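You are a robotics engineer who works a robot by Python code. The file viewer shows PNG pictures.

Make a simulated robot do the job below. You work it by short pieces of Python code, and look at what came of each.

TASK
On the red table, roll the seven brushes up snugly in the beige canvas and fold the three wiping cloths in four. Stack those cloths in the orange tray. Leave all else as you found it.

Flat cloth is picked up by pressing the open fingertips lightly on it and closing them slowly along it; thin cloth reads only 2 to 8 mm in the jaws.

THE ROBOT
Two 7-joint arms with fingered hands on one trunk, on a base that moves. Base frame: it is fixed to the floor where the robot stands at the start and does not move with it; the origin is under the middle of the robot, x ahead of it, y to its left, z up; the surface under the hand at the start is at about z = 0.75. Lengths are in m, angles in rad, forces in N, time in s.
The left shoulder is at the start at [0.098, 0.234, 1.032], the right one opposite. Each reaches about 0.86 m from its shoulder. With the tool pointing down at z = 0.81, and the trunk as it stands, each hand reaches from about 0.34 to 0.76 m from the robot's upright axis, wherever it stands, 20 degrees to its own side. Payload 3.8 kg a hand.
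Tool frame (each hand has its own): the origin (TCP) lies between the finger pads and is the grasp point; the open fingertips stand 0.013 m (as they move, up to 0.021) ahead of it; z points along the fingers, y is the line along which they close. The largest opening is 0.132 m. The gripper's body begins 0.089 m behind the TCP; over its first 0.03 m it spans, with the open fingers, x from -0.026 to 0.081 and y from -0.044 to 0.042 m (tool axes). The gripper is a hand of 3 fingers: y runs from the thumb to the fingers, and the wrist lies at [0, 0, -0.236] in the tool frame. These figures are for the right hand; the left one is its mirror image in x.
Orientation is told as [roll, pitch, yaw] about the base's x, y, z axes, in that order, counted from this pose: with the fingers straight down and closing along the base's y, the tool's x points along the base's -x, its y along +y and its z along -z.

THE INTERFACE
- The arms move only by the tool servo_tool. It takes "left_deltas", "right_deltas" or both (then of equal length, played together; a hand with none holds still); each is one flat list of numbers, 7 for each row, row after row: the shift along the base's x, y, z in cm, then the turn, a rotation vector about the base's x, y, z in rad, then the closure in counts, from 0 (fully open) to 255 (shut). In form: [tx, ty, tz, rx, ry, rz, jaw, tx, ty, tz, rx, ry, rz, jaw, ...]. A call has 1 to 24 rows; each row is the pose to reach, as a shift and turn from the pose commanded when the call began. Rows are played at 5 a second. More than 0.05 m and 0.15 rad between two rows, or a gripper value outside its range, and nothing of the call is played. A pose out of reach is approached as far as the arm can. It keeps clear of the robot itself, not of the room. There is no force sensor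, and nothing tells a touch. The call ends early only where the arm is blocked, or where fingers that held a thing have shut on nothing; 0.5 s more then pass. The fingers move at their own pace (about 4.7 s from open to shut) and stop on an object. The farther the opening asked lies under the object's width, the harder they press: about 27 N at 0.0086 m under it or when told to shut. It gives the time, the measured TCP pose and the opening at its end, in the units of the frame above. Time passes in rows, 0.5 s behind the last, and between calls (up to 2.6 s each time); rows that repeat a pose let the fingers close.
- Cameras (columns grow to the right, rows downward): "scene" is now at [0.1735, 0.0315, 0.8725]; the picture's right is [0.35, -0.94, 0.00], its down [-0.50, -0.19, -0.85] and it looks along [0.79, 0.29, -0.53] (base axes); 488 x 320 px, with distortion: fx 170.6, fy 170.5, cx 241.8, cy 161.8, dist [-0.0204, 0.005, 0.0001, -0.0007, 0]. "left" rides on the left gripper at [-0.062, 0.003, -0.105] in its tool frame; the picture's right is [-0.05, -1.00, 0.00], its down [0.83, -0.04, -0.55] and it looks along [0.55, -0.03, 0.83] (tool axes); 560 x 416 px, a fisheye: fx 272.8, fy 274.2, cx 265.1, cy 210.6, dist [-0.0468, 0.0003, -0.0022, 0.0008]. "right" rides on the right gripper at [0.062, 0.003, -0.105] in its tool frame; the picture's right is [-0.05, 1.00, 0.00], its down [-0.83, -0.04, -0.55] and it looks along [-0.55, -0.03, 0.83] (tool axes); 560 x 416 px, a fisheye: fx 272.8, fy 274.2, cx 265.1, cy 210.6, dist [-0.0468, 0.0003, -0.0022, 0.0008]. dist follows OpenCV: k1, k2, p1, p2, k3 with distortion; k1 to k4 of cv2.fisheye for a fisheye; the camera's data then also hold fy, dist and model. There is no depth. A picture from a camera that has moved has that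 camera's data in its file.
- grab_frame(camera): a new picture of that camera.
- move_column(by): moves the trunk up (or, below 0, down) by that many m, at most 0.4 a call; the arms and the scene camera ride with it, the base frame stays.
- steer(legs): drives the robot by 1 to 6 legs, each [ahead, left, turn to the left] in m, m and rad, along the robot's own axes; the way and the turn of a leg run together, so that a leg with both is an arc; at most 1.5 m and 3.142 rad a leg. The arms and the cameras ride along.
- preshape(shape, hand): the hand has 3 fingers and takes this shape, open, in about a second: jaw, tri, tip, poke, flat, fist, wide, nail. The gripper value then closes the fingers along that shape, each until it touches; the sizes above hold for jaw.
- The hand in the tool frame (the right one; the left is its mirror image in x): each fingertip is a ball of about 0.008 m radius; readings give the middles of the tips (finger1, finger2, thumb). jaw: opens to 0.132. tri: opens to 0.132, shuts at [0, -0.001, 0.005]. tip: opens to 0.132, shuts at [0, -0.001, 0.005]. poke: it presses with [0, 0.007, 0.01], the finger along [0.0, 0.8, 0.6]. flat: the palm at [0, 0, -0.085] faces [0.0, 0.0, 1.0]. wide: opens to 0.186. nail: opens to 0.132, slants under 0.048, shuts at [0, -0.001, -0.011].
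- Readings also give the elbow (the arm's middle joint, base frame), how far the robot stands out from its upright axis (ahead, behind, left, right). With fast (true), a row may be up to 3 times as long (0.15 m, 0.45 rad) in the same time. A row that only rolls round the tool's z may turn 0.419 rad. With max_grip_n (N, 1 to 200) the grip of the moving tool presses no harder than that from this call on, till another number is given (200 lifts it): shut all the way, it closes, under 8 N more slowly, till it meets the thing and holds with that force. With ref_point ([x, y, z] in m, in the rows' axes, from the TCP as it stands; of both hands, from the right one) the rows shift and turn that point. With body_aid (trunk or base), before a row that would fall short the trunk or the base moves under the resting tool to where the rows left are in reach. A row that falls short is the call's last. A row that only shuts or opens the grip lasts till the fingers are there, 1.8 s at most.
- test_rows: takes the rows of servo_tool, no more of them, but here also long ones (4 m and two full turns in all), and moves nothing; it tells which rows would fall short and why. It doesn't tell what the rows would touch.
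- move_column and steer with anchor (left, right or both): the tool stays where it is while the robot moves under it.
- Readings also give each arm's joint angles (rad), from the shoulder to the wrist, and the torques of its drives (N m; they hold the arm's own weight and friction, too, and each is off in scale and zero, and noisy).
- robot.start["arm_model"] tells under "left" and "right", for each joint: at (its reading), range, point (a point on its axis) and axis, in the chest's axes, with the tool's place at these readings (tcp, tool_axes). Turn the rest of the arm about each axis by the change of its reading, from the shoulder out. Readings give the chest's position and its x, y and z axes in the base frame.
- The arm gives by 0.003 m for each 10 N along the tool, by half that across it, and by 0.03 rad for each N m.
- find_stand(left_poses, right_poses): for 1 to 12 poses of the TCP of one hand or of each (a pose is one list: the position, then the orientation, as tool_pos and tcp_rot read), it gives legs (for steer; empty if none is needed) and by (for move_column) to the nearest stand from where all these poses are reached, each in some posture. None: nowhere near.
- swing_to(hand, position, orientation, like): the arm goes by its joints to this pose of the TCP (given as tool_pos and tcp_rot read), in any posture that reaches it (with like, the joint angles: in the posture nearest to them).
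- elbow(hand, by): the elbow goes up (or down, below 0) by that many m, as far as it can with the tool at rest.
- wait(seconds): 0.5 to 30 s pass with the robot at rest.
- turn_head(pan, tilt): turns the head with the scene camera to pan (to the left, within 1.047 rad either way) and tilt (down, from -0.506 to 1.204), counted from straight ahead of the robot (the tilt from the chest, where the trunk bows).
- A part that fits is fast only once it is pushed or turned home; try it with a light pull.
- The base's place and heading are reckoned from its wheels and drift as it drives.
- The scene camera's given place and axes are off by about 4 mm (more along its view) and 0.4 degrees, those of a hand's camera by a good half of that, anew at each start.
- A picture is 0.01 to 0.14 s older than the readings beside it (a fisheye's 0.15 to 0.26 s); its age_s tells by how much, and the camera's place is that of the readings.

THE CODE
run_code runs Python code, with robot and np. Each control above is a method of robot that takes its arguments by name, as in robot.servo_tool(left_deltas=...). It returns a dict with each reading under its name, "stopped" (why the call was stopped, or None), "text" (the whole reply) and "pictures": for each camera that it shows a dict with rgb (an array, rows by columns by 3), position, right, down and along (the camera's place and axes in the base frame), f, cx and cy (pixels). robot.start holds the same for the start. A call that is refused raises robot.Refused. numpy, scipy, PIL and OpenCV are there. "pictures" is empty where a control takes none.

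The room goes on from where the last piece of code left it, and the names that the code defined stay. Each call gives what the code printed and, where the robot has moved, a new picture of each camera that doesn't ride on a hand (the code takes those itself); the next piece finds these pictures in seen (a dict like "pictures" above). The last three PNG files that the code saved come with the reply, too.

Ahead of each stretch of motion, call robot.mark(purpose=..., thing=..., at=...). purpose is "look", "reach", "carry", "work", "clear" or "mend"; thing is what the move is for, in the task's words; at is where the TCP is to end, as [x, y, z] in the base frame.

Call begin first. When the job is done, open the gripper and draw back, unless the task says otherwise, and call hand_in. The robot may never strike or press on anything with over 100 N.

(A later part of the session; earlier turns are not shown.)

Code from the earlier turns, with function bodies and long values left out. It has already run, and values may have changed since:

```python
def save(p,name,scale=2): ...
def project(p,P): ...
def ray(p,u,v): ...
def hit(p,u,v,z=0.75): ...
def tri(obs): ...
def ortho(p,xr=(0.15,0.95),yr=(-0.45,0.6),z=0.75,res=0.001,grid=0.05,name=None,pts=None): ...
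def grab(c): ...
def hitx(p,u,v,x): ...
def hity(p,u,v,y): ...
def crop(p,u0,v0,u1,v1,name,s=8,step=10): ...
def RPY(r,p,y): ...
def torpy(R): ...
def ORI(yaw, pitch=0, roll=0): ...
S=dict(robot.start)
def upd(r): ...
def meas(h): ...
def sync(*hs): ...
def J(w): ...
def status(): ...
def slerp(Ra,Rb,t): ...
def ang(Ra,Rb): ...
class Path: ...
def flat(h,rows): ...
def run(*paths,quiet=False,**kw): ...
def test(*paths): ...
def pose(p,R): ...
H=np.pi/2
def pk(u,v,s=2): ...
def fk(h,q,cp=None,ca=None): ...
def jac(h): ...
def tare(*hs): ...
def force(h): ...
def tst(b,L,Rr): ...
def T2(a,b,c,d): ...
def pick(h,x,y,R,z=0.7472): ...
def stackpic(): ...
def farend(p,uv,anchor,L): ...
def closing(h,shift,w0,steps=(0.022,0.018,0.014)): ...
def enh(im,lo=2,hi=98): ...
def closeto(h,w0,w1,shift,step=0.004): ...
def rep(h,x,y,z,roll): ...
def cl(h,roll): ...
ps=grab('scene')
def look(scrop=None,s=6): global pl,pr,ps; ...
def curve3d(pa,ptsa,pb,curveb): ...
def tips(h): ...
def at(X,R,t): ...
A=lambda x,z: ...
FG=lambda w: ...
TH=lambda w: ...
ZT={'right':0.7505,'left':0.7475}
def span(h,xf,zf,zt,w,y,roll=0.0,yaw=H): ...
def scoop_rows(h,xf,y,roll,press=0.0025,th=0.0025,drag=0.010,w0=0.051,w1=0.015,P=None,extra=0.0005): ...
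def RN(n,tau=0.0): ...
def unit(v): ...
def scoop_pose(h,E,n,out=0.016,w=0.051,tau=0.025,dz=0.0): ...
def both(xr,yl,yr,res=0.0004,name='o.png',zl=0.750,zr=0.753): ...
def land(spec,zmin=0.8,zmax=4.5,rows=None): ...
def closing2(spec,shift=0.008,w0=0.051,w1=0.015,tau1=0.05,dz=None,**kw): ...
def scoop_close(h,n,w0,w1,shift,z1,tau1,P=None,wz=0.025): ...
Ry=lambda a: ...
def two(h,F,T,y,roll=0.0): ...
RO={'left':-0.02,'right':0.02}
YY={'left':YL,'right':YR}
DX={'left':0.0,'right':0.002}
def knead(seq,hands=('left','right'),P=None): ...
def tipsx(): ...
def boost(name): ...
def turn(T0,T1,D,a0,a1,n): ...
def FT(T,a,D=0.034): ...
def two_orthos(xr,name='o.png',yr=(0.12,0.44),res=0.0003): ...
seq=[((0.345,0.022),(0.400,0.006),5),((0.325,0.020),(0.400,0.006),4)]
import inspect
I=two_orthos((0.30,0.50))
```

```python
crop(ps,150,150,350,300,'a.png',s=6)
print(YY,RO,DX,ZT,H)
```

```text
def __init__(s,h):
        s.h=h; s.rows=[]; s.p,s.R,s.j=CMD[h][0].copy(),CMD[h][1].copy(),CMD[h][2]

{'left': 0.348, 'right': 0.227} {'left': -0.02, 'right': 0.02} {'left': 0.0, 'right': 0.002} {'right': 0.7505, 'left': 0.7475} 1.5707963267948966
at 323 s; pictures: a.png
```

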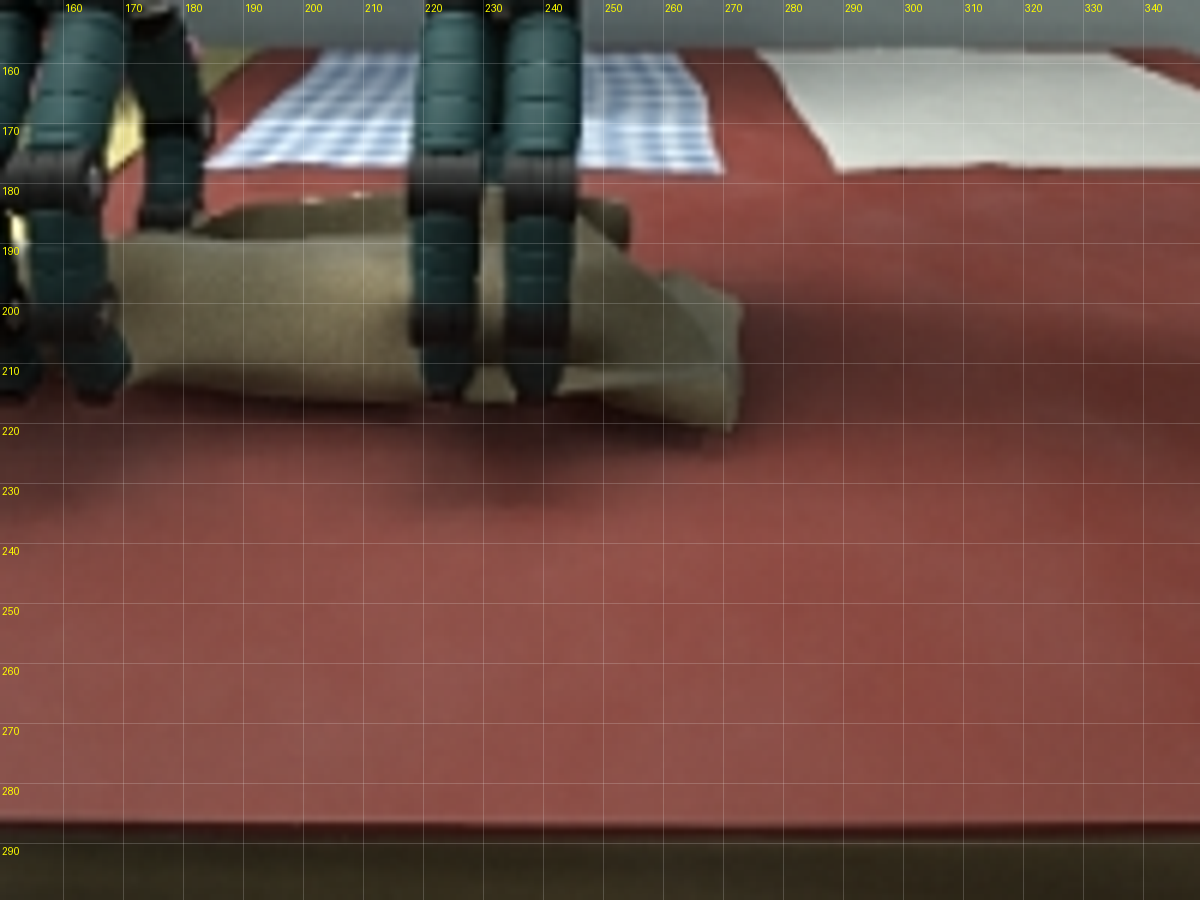

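```python
robot.mark(purpose='work',thing='beige canvas',at=[0.398,0.227,0.769])
Ps=knead([((0.358,0.021),(0.433,0.006),7)],hands=('right',))
run(*Ps,quiet=True); tipsx()
look((150,150,350,260))
```

```text
left F 0.327 0.022 T 0.4024 0.0078
right F 0.36 0.0229 T 0.434 0.009
at 325 s; pictures: scene, r.png, l.png, a.png
```

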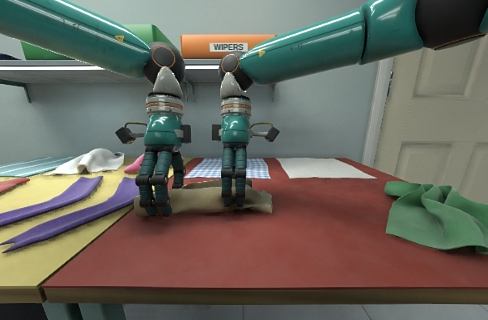

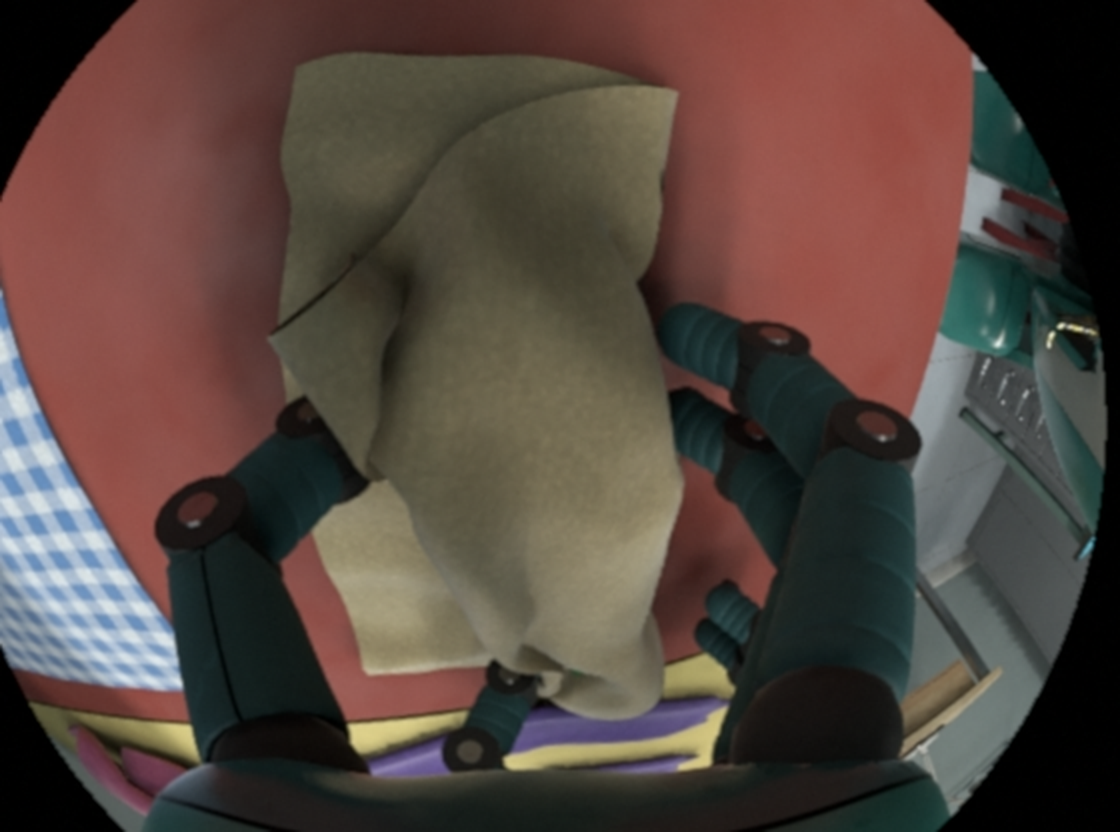

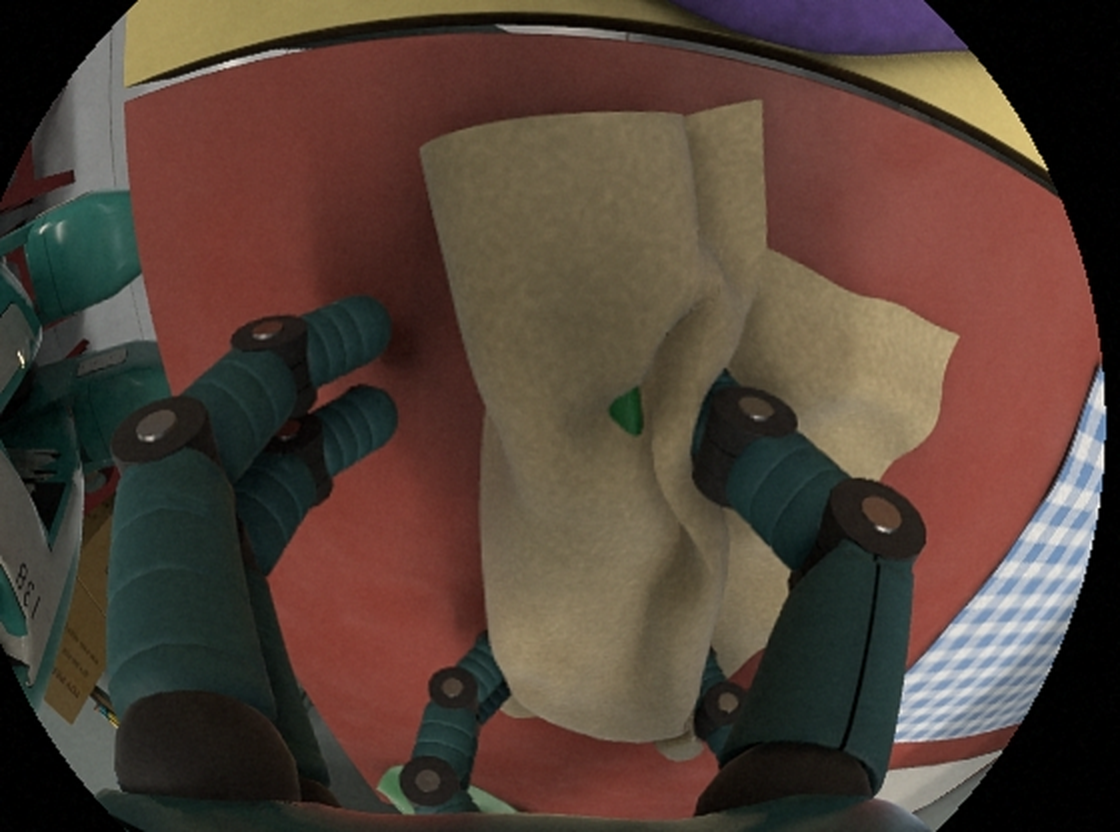

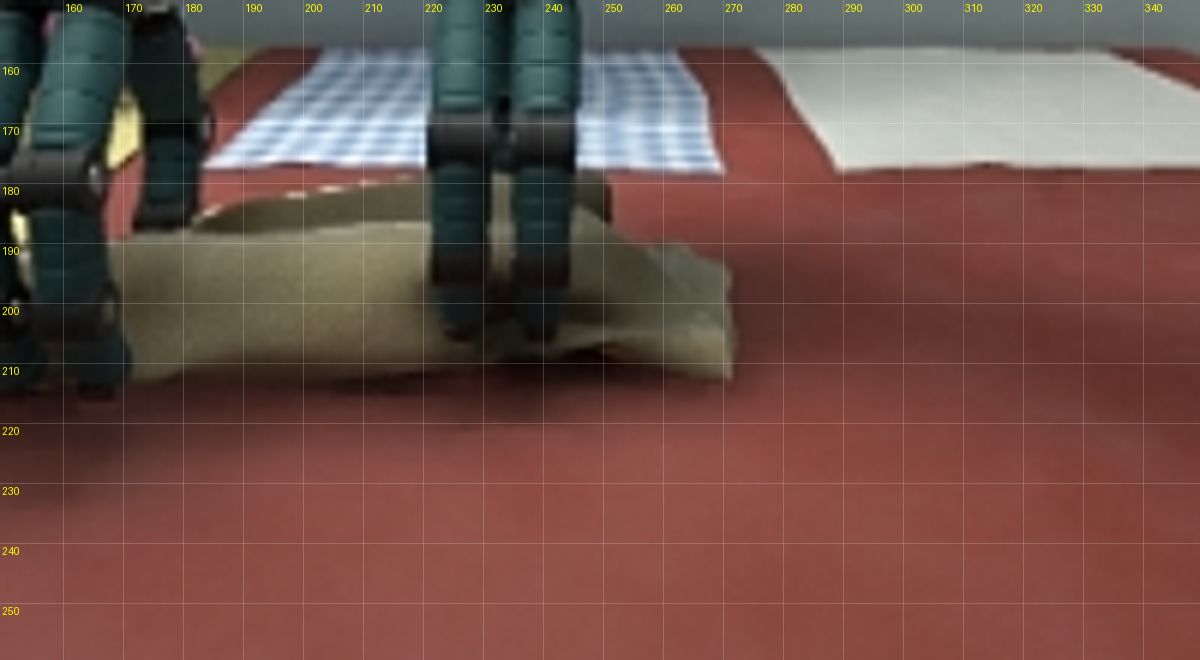

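```python
tipsx(); print(S['time'] if 'time' in S else '')
pr=grab('right'); pl=grab('left'); ps=grab('scene')
I=two_orthos((0.31,0.51)); I.save('o.png')
```

```text
left F 0.327 0.022 T 0.4024 0.0078
right F 0.36 0.0229 T 0.434 0.009
325.1
at 325 s; pictures: _2.png, _1.png, o.png
```

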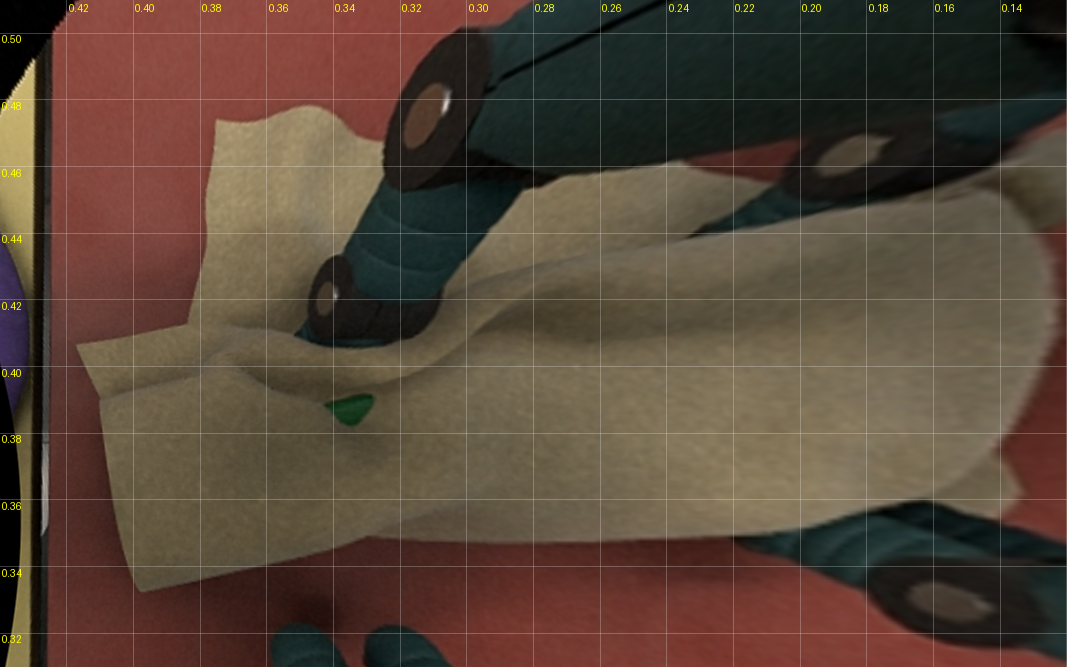

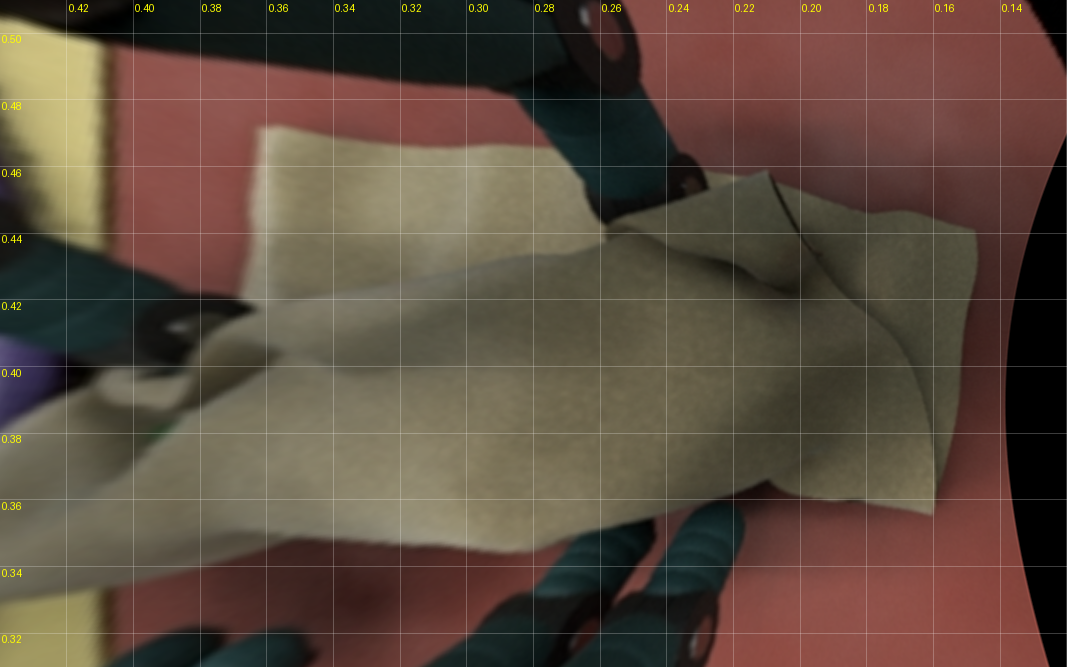

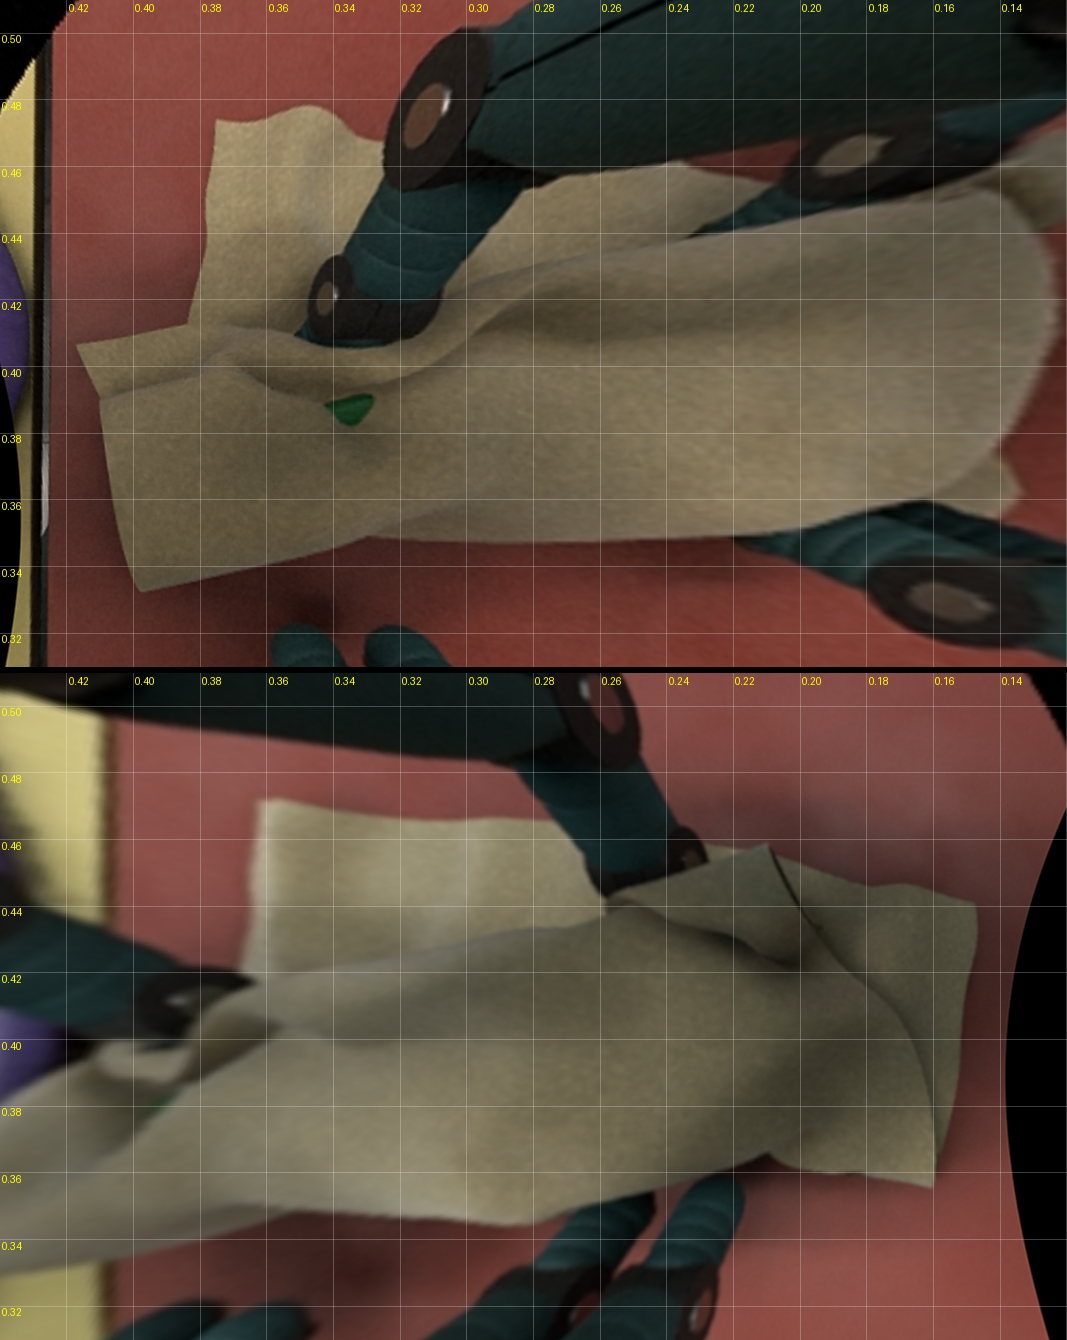

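```python
robot.mark(purpose='work',thing='beige canvas',at=[0.360,0.227,0.772])
Ps=knead([((0.356,0.022),(0.432,0.0135),2),((0.320,0.020),(0.396,0.0130),8)],hands=('right',))
run(*Ps,quiet=True); tipsx()
look((150,150,350,260))
```

```text
left F 0.3269 0.0217 T 0.4008 0.0089
right F 0.3228 0.0179 T 0.3991 0.0113
at 328 s; pictures: scene, r.png, l.png, a.png
```

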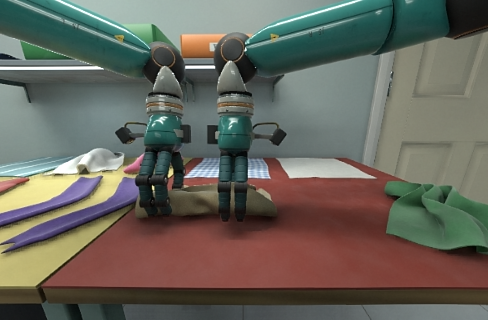

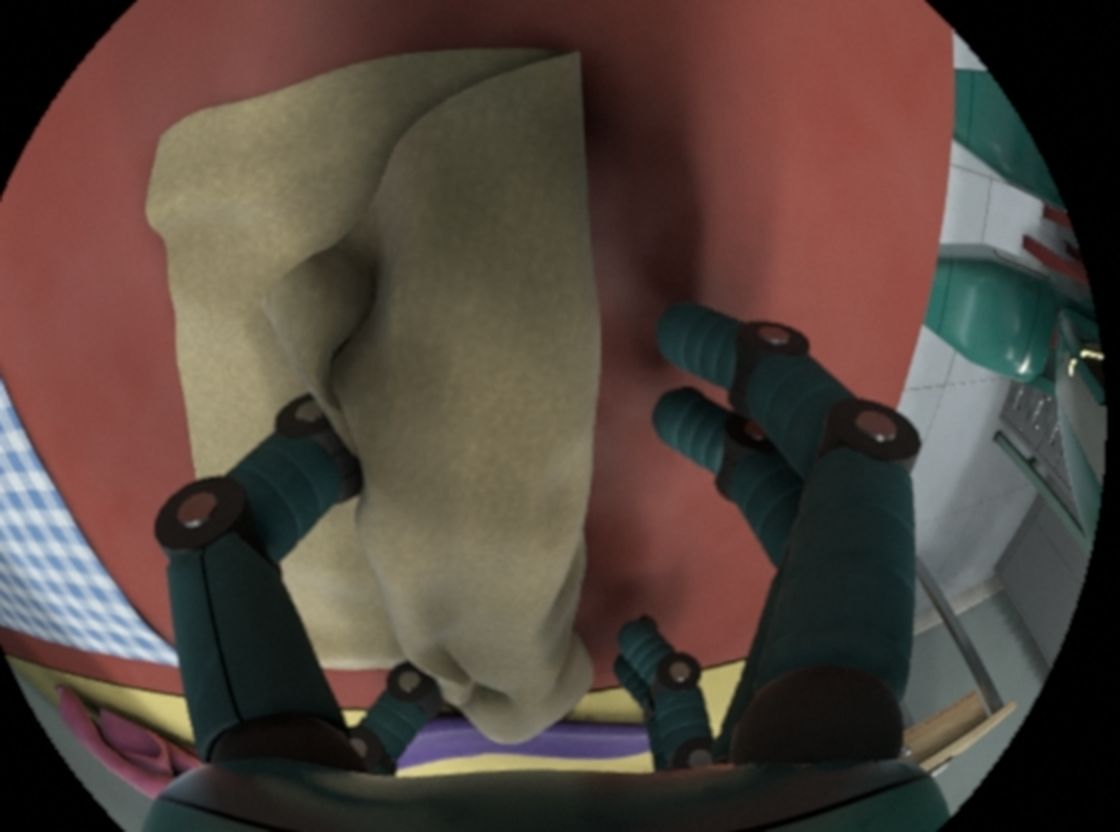

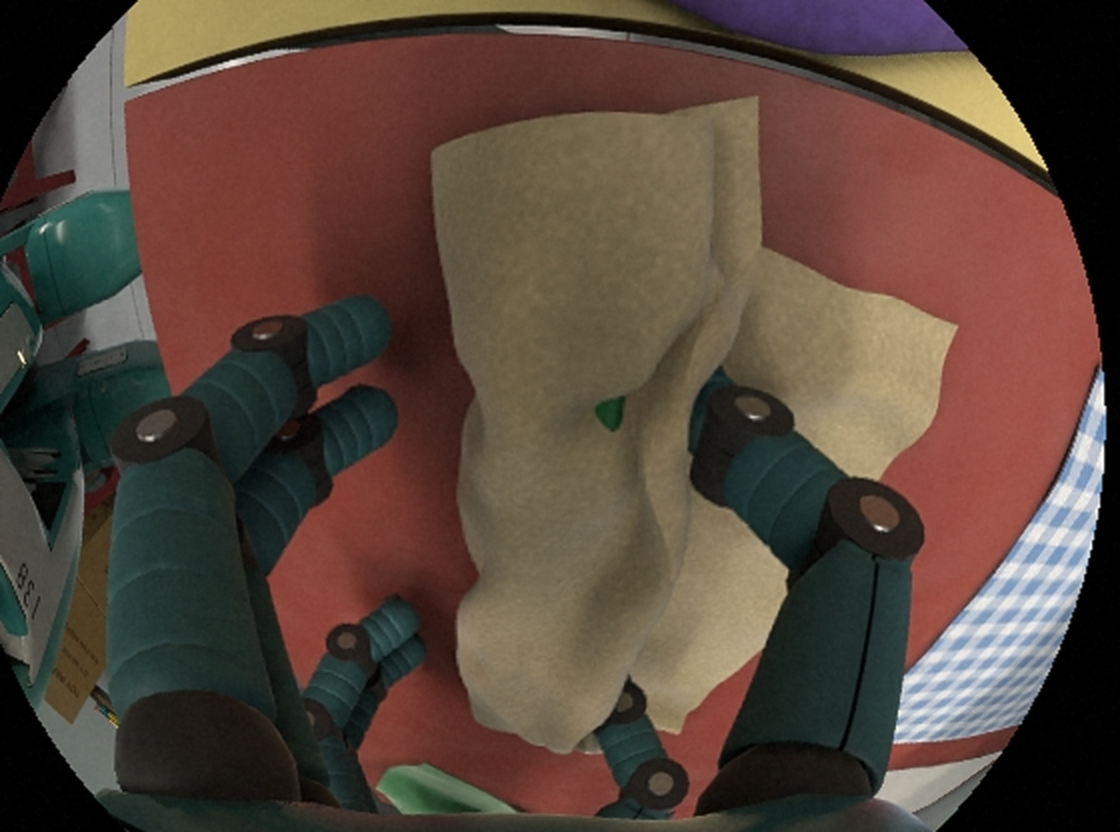

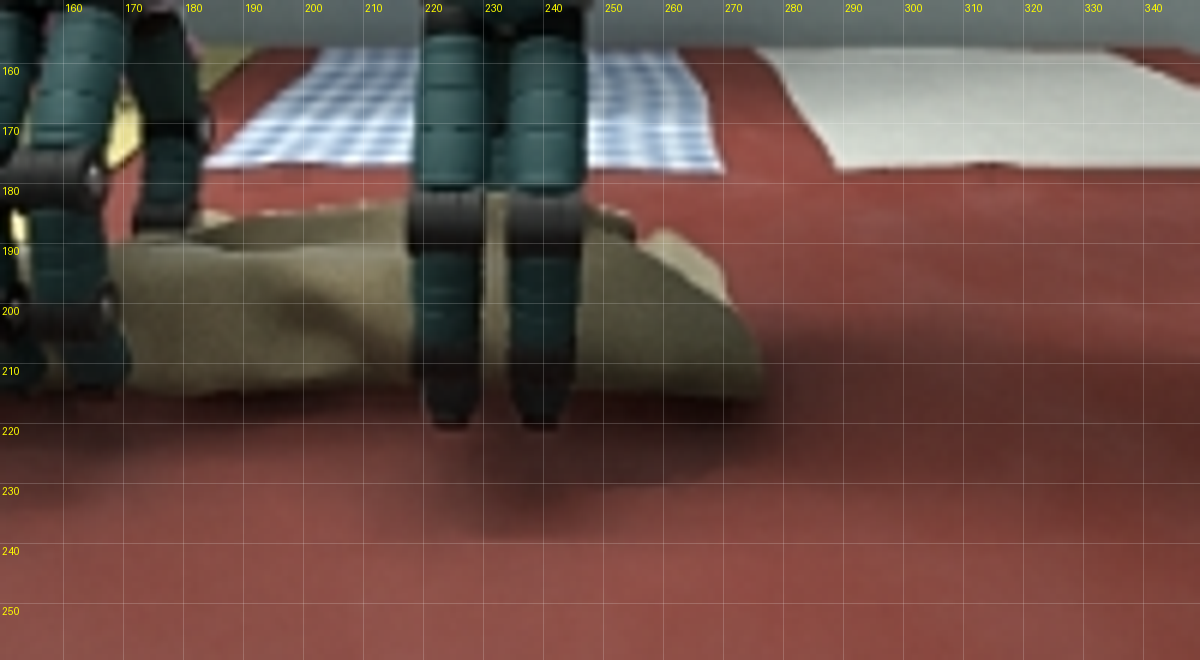

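```python
robot.mark(purpose='work',thing='beige canvas',at=[0.335,0.348,0.768])
seq=[({'left':(0.325,0.020),'right':(0.320,0.018)},{'left':(0.400,0.0135),'right':(0.396,0.006)},2),
     ({'left':(0.298,0.018),'right':(0.320,0.018)},{'left':(0.373,0.0130),'right':(0.396,0.006)},7)]
run(*knead(seq),quiet=True); tipsx()
look((150,150,350,260))
```

```text
left F 0.2973 0.016 T 0.3741 0.0123
right F 0.3248 0.02 T 0.4 0.0095
at 330 s; pictures: scene, r.png, l.png, a.png
```

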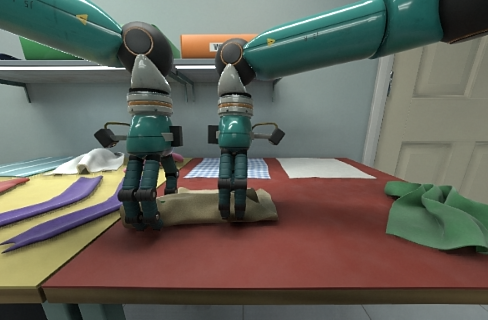

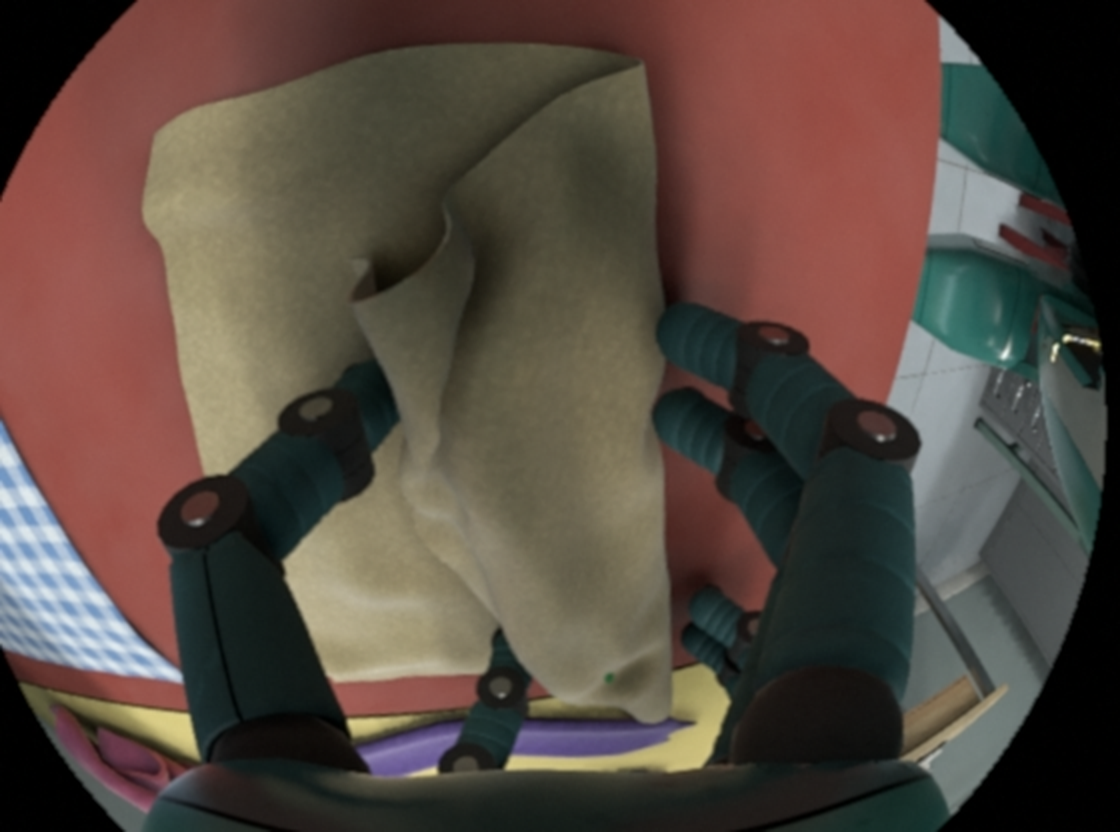

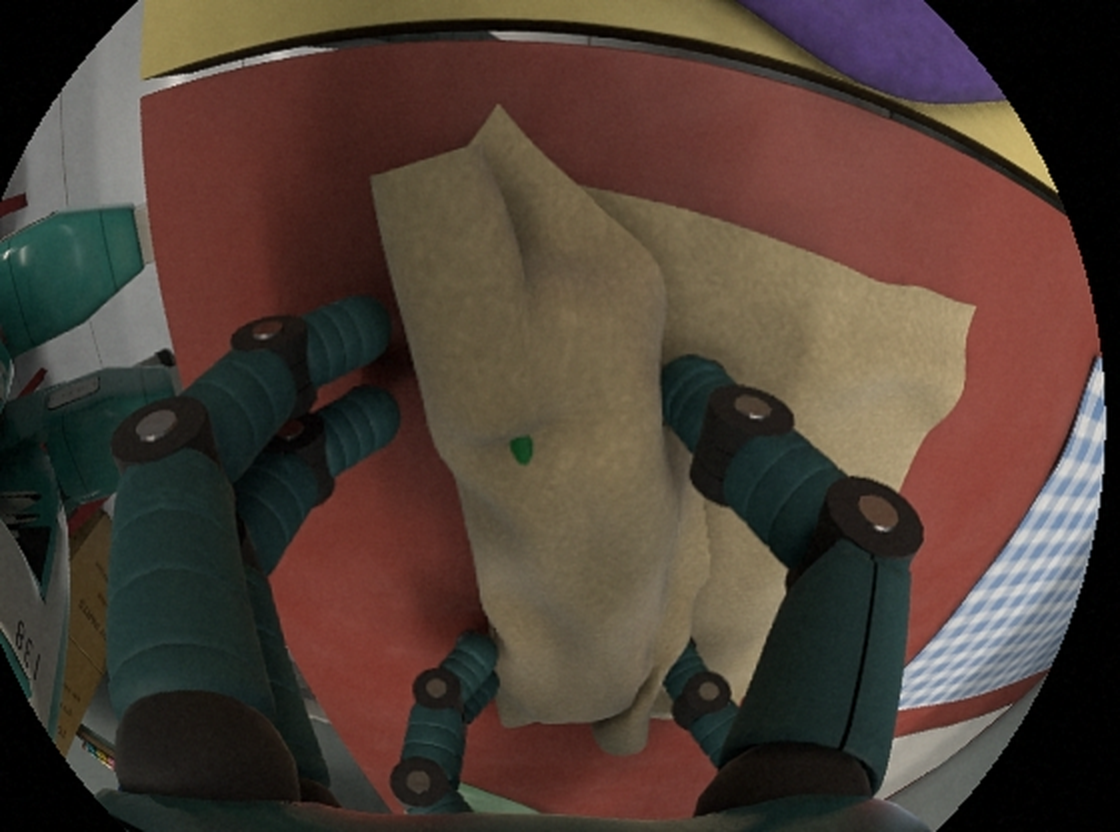

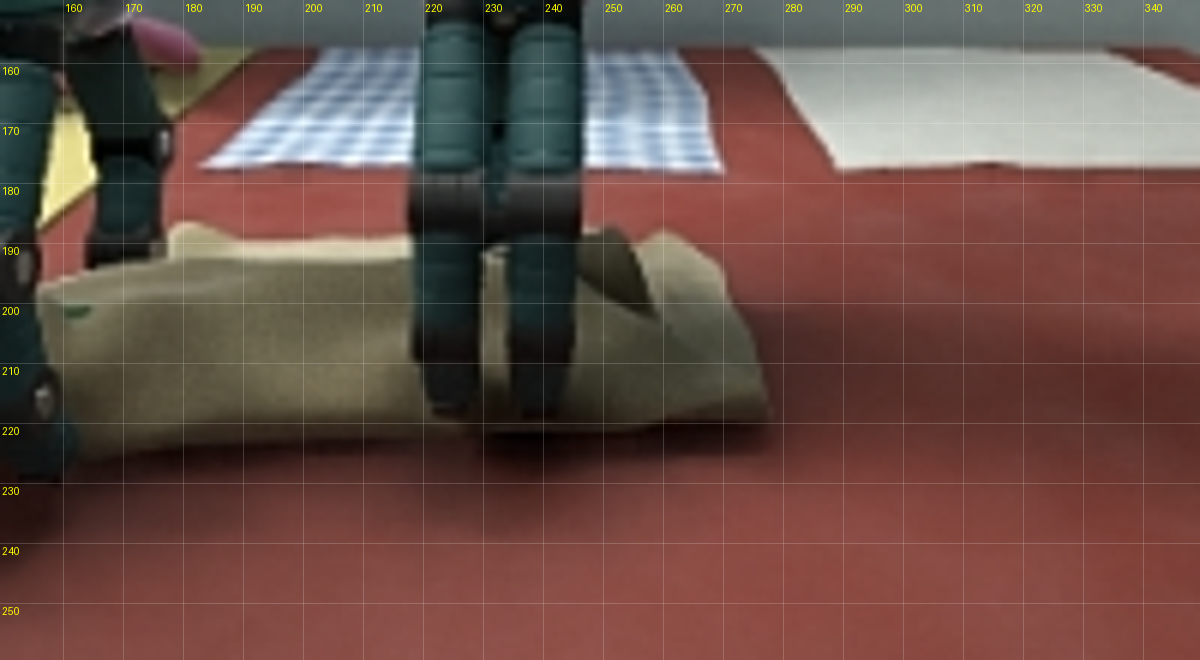

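```python
I=two_orthos((0.29,0.49)); I.save('o.png')
crop(pl,190,40,400,400,'b.png',s=4); boost('b.png')
crop(pr,140,20,360,380,'c.png',s=4); boost('c.png')
```

```text
at 330 s; pictures: o.png, b.png, c.png
```

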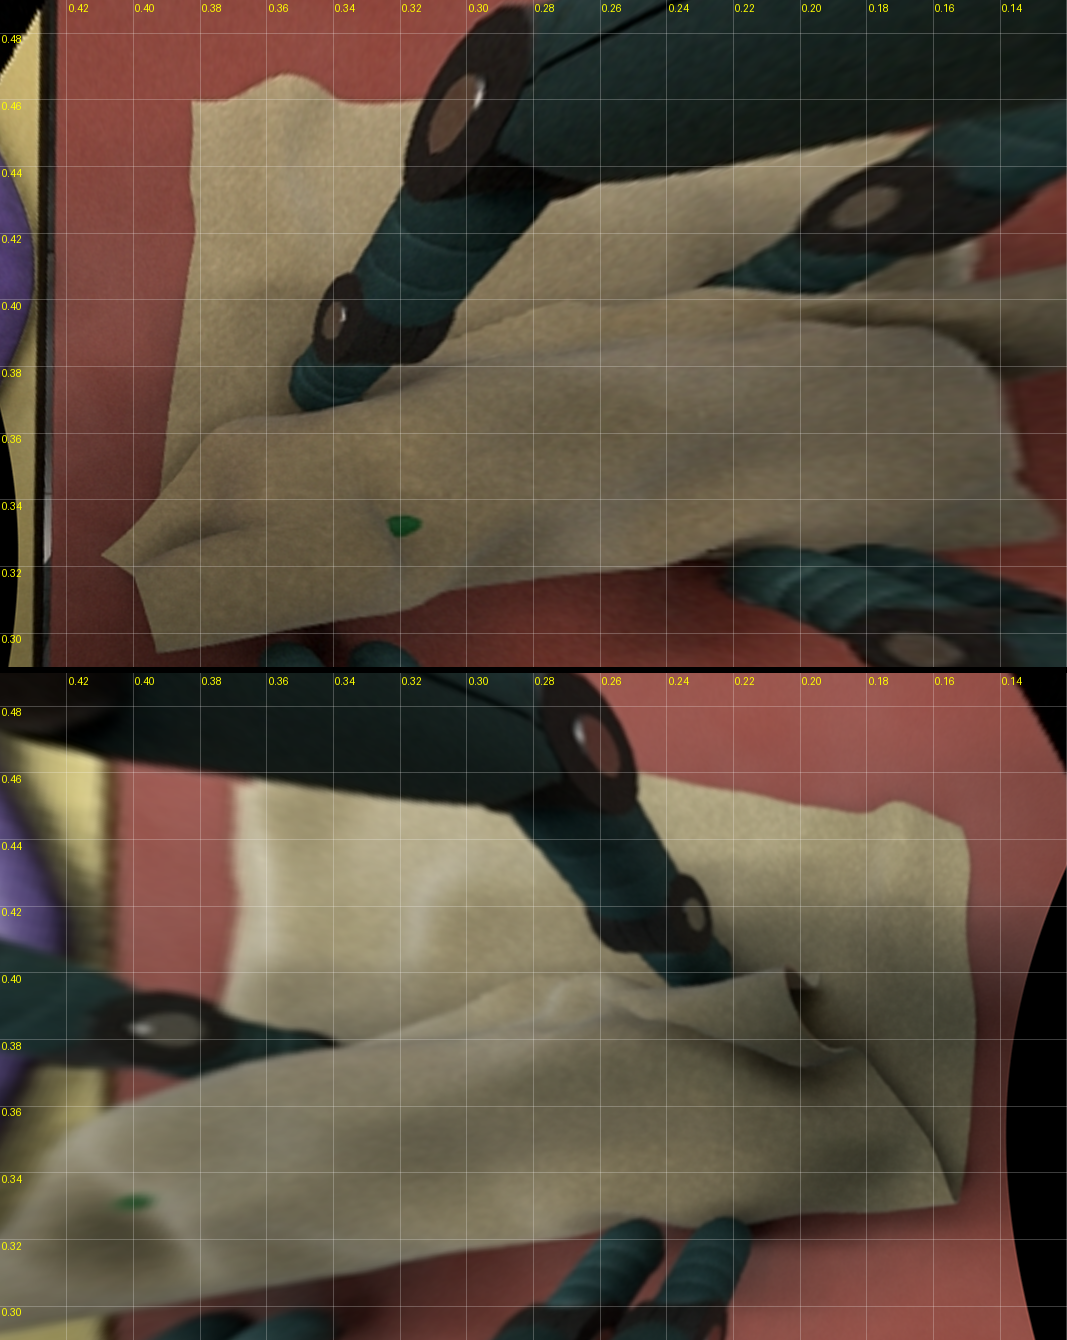

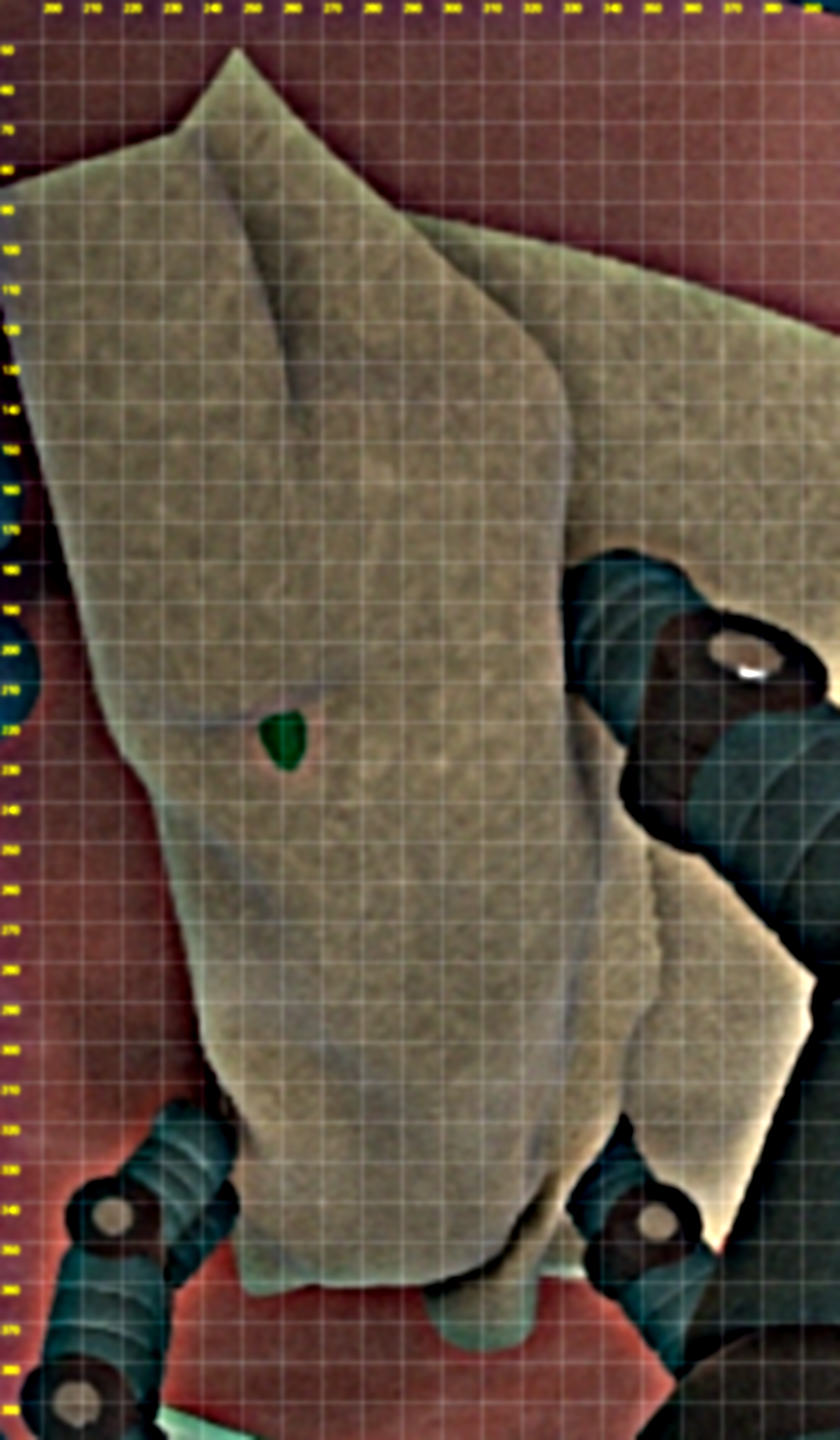

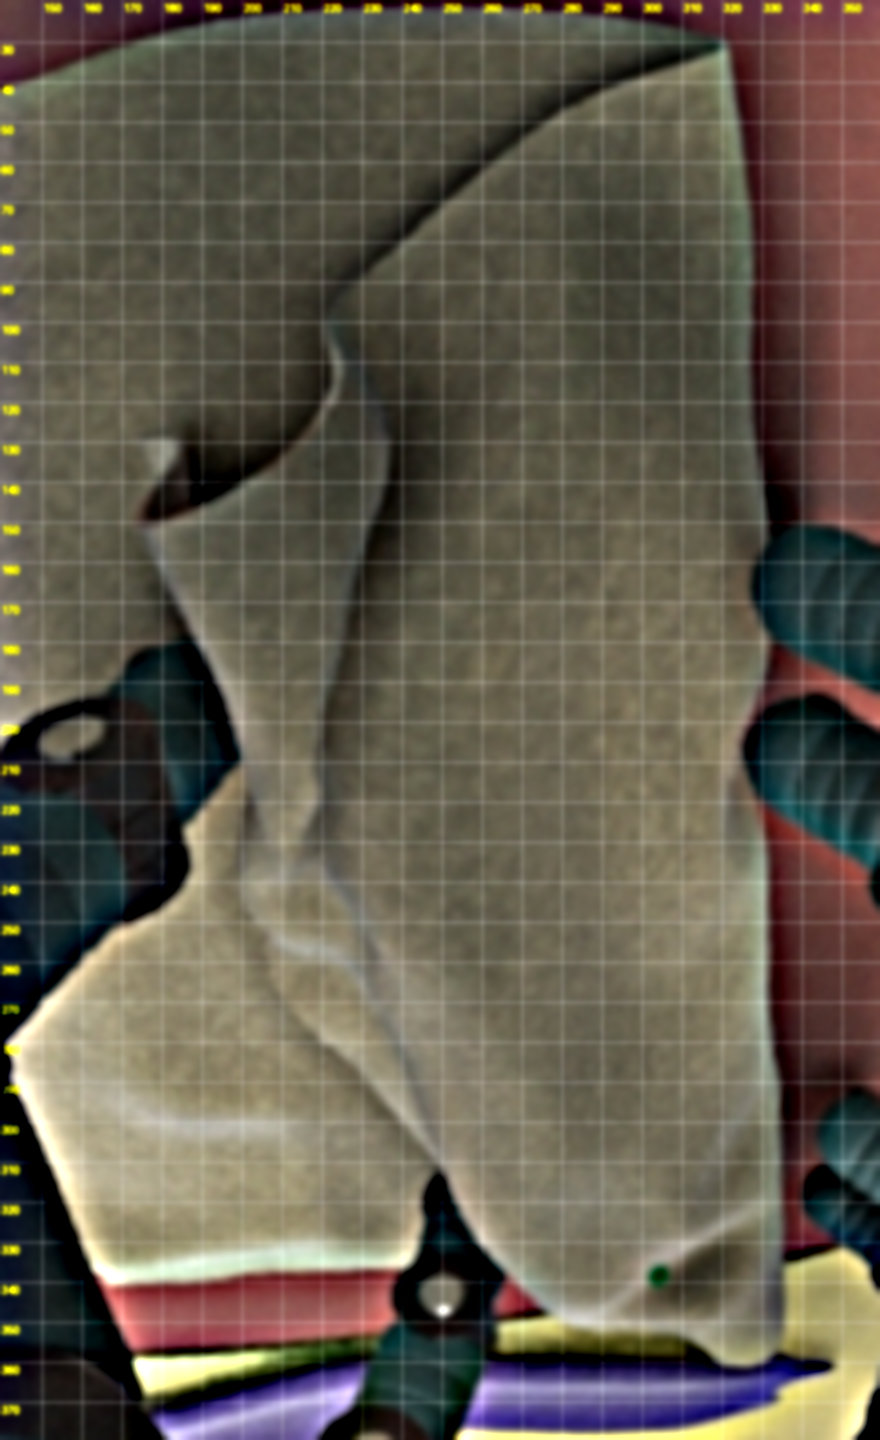

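```python
print(tri([(pl,260,223),(pr,301,336)]))
robot.mark(purpose='work',thing='beige canvas',at=[0.335,0.232,0.771])
YY['right']=0.234
seq=[({'left':(0.298,0.018),'right':(0.320,0.018)},{'left':(0.373,0.006),'right':(0.396,0.0135)},2),
     ({'left':(0.298,0.018),'right':(0.296,0.017)},{'left':(0.373,0.006),'right':(0.372,0.0130)},7)]
run(*knead(seq),quiet=True); tipsx()
look((130,160,330,270))
```

```text
(array([0.33902287, 0.3435481 , 0.7790862 ]), [0.00476057331930509, 0.004760573319305037])
left F 0.2994 0.0189 T 0.3744 0.0085
right F 0.2994 0.0148 T 0.3764 0.0095
at 333 s; pictures: scene, r.png, l.png, a.png
```

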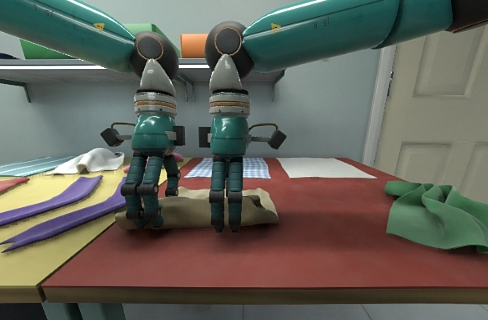

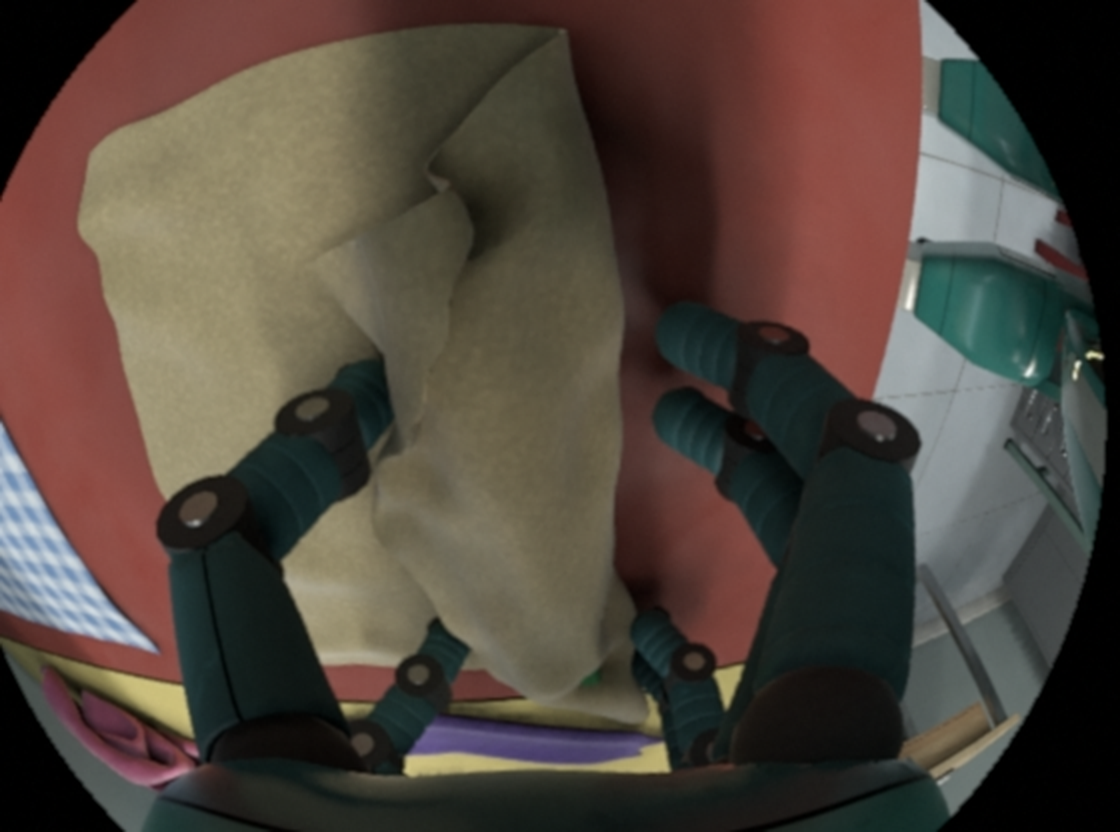

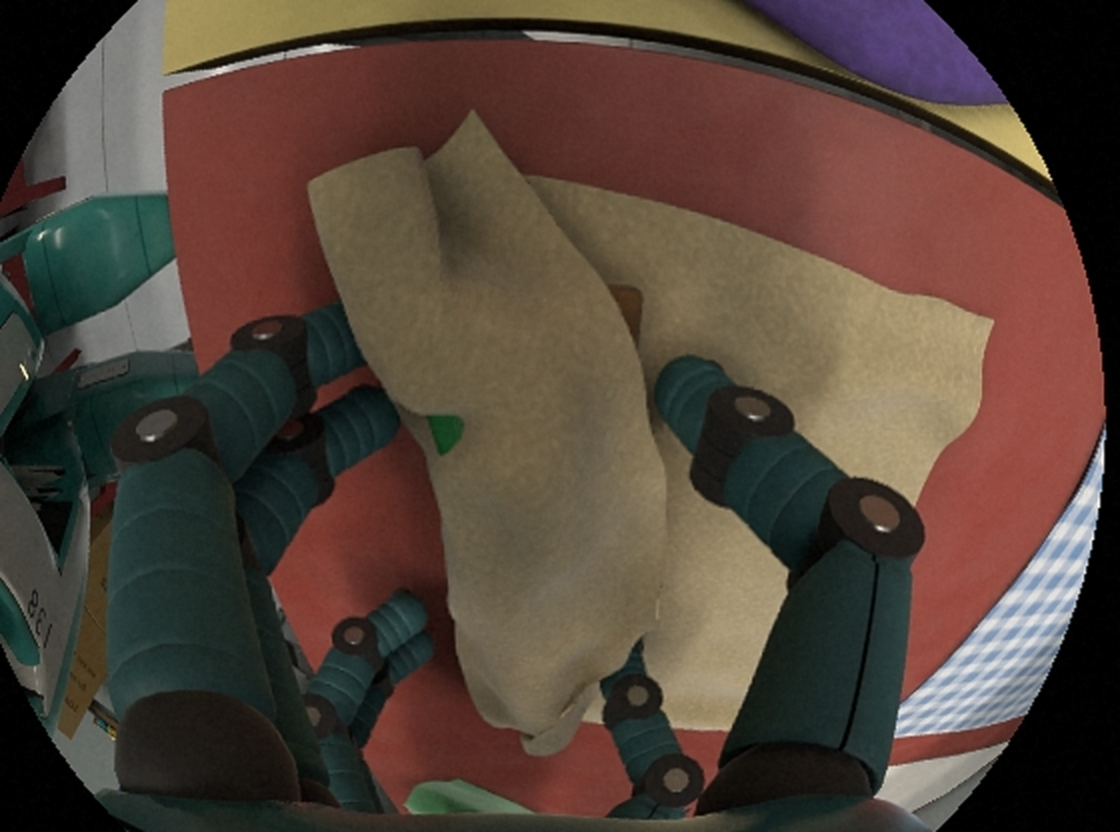

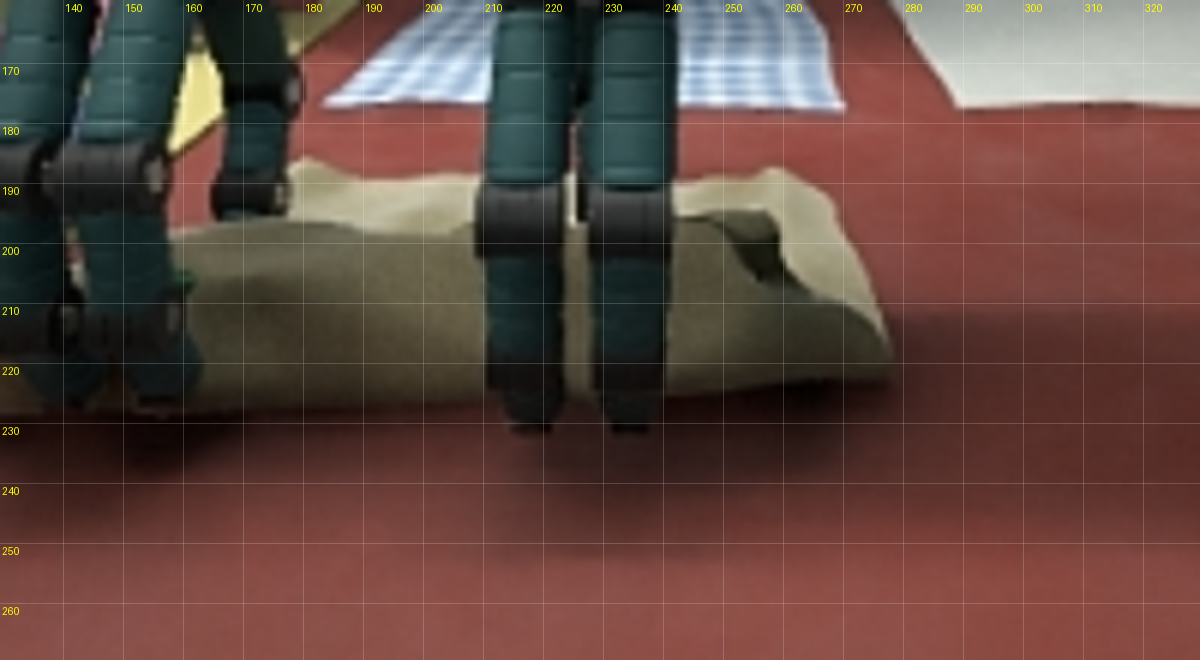

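```python
I=two_orthos((0.28,0.48)); I.save('o.png')
crop(pl,140,40,400,400,'b.png',s=4); boost('b.png')
crop(pr,130,10,360,380,'c.png',s=4); boost('c.png')
```

```text
at 333 s; pictures: o.png, b.png, c.png
```

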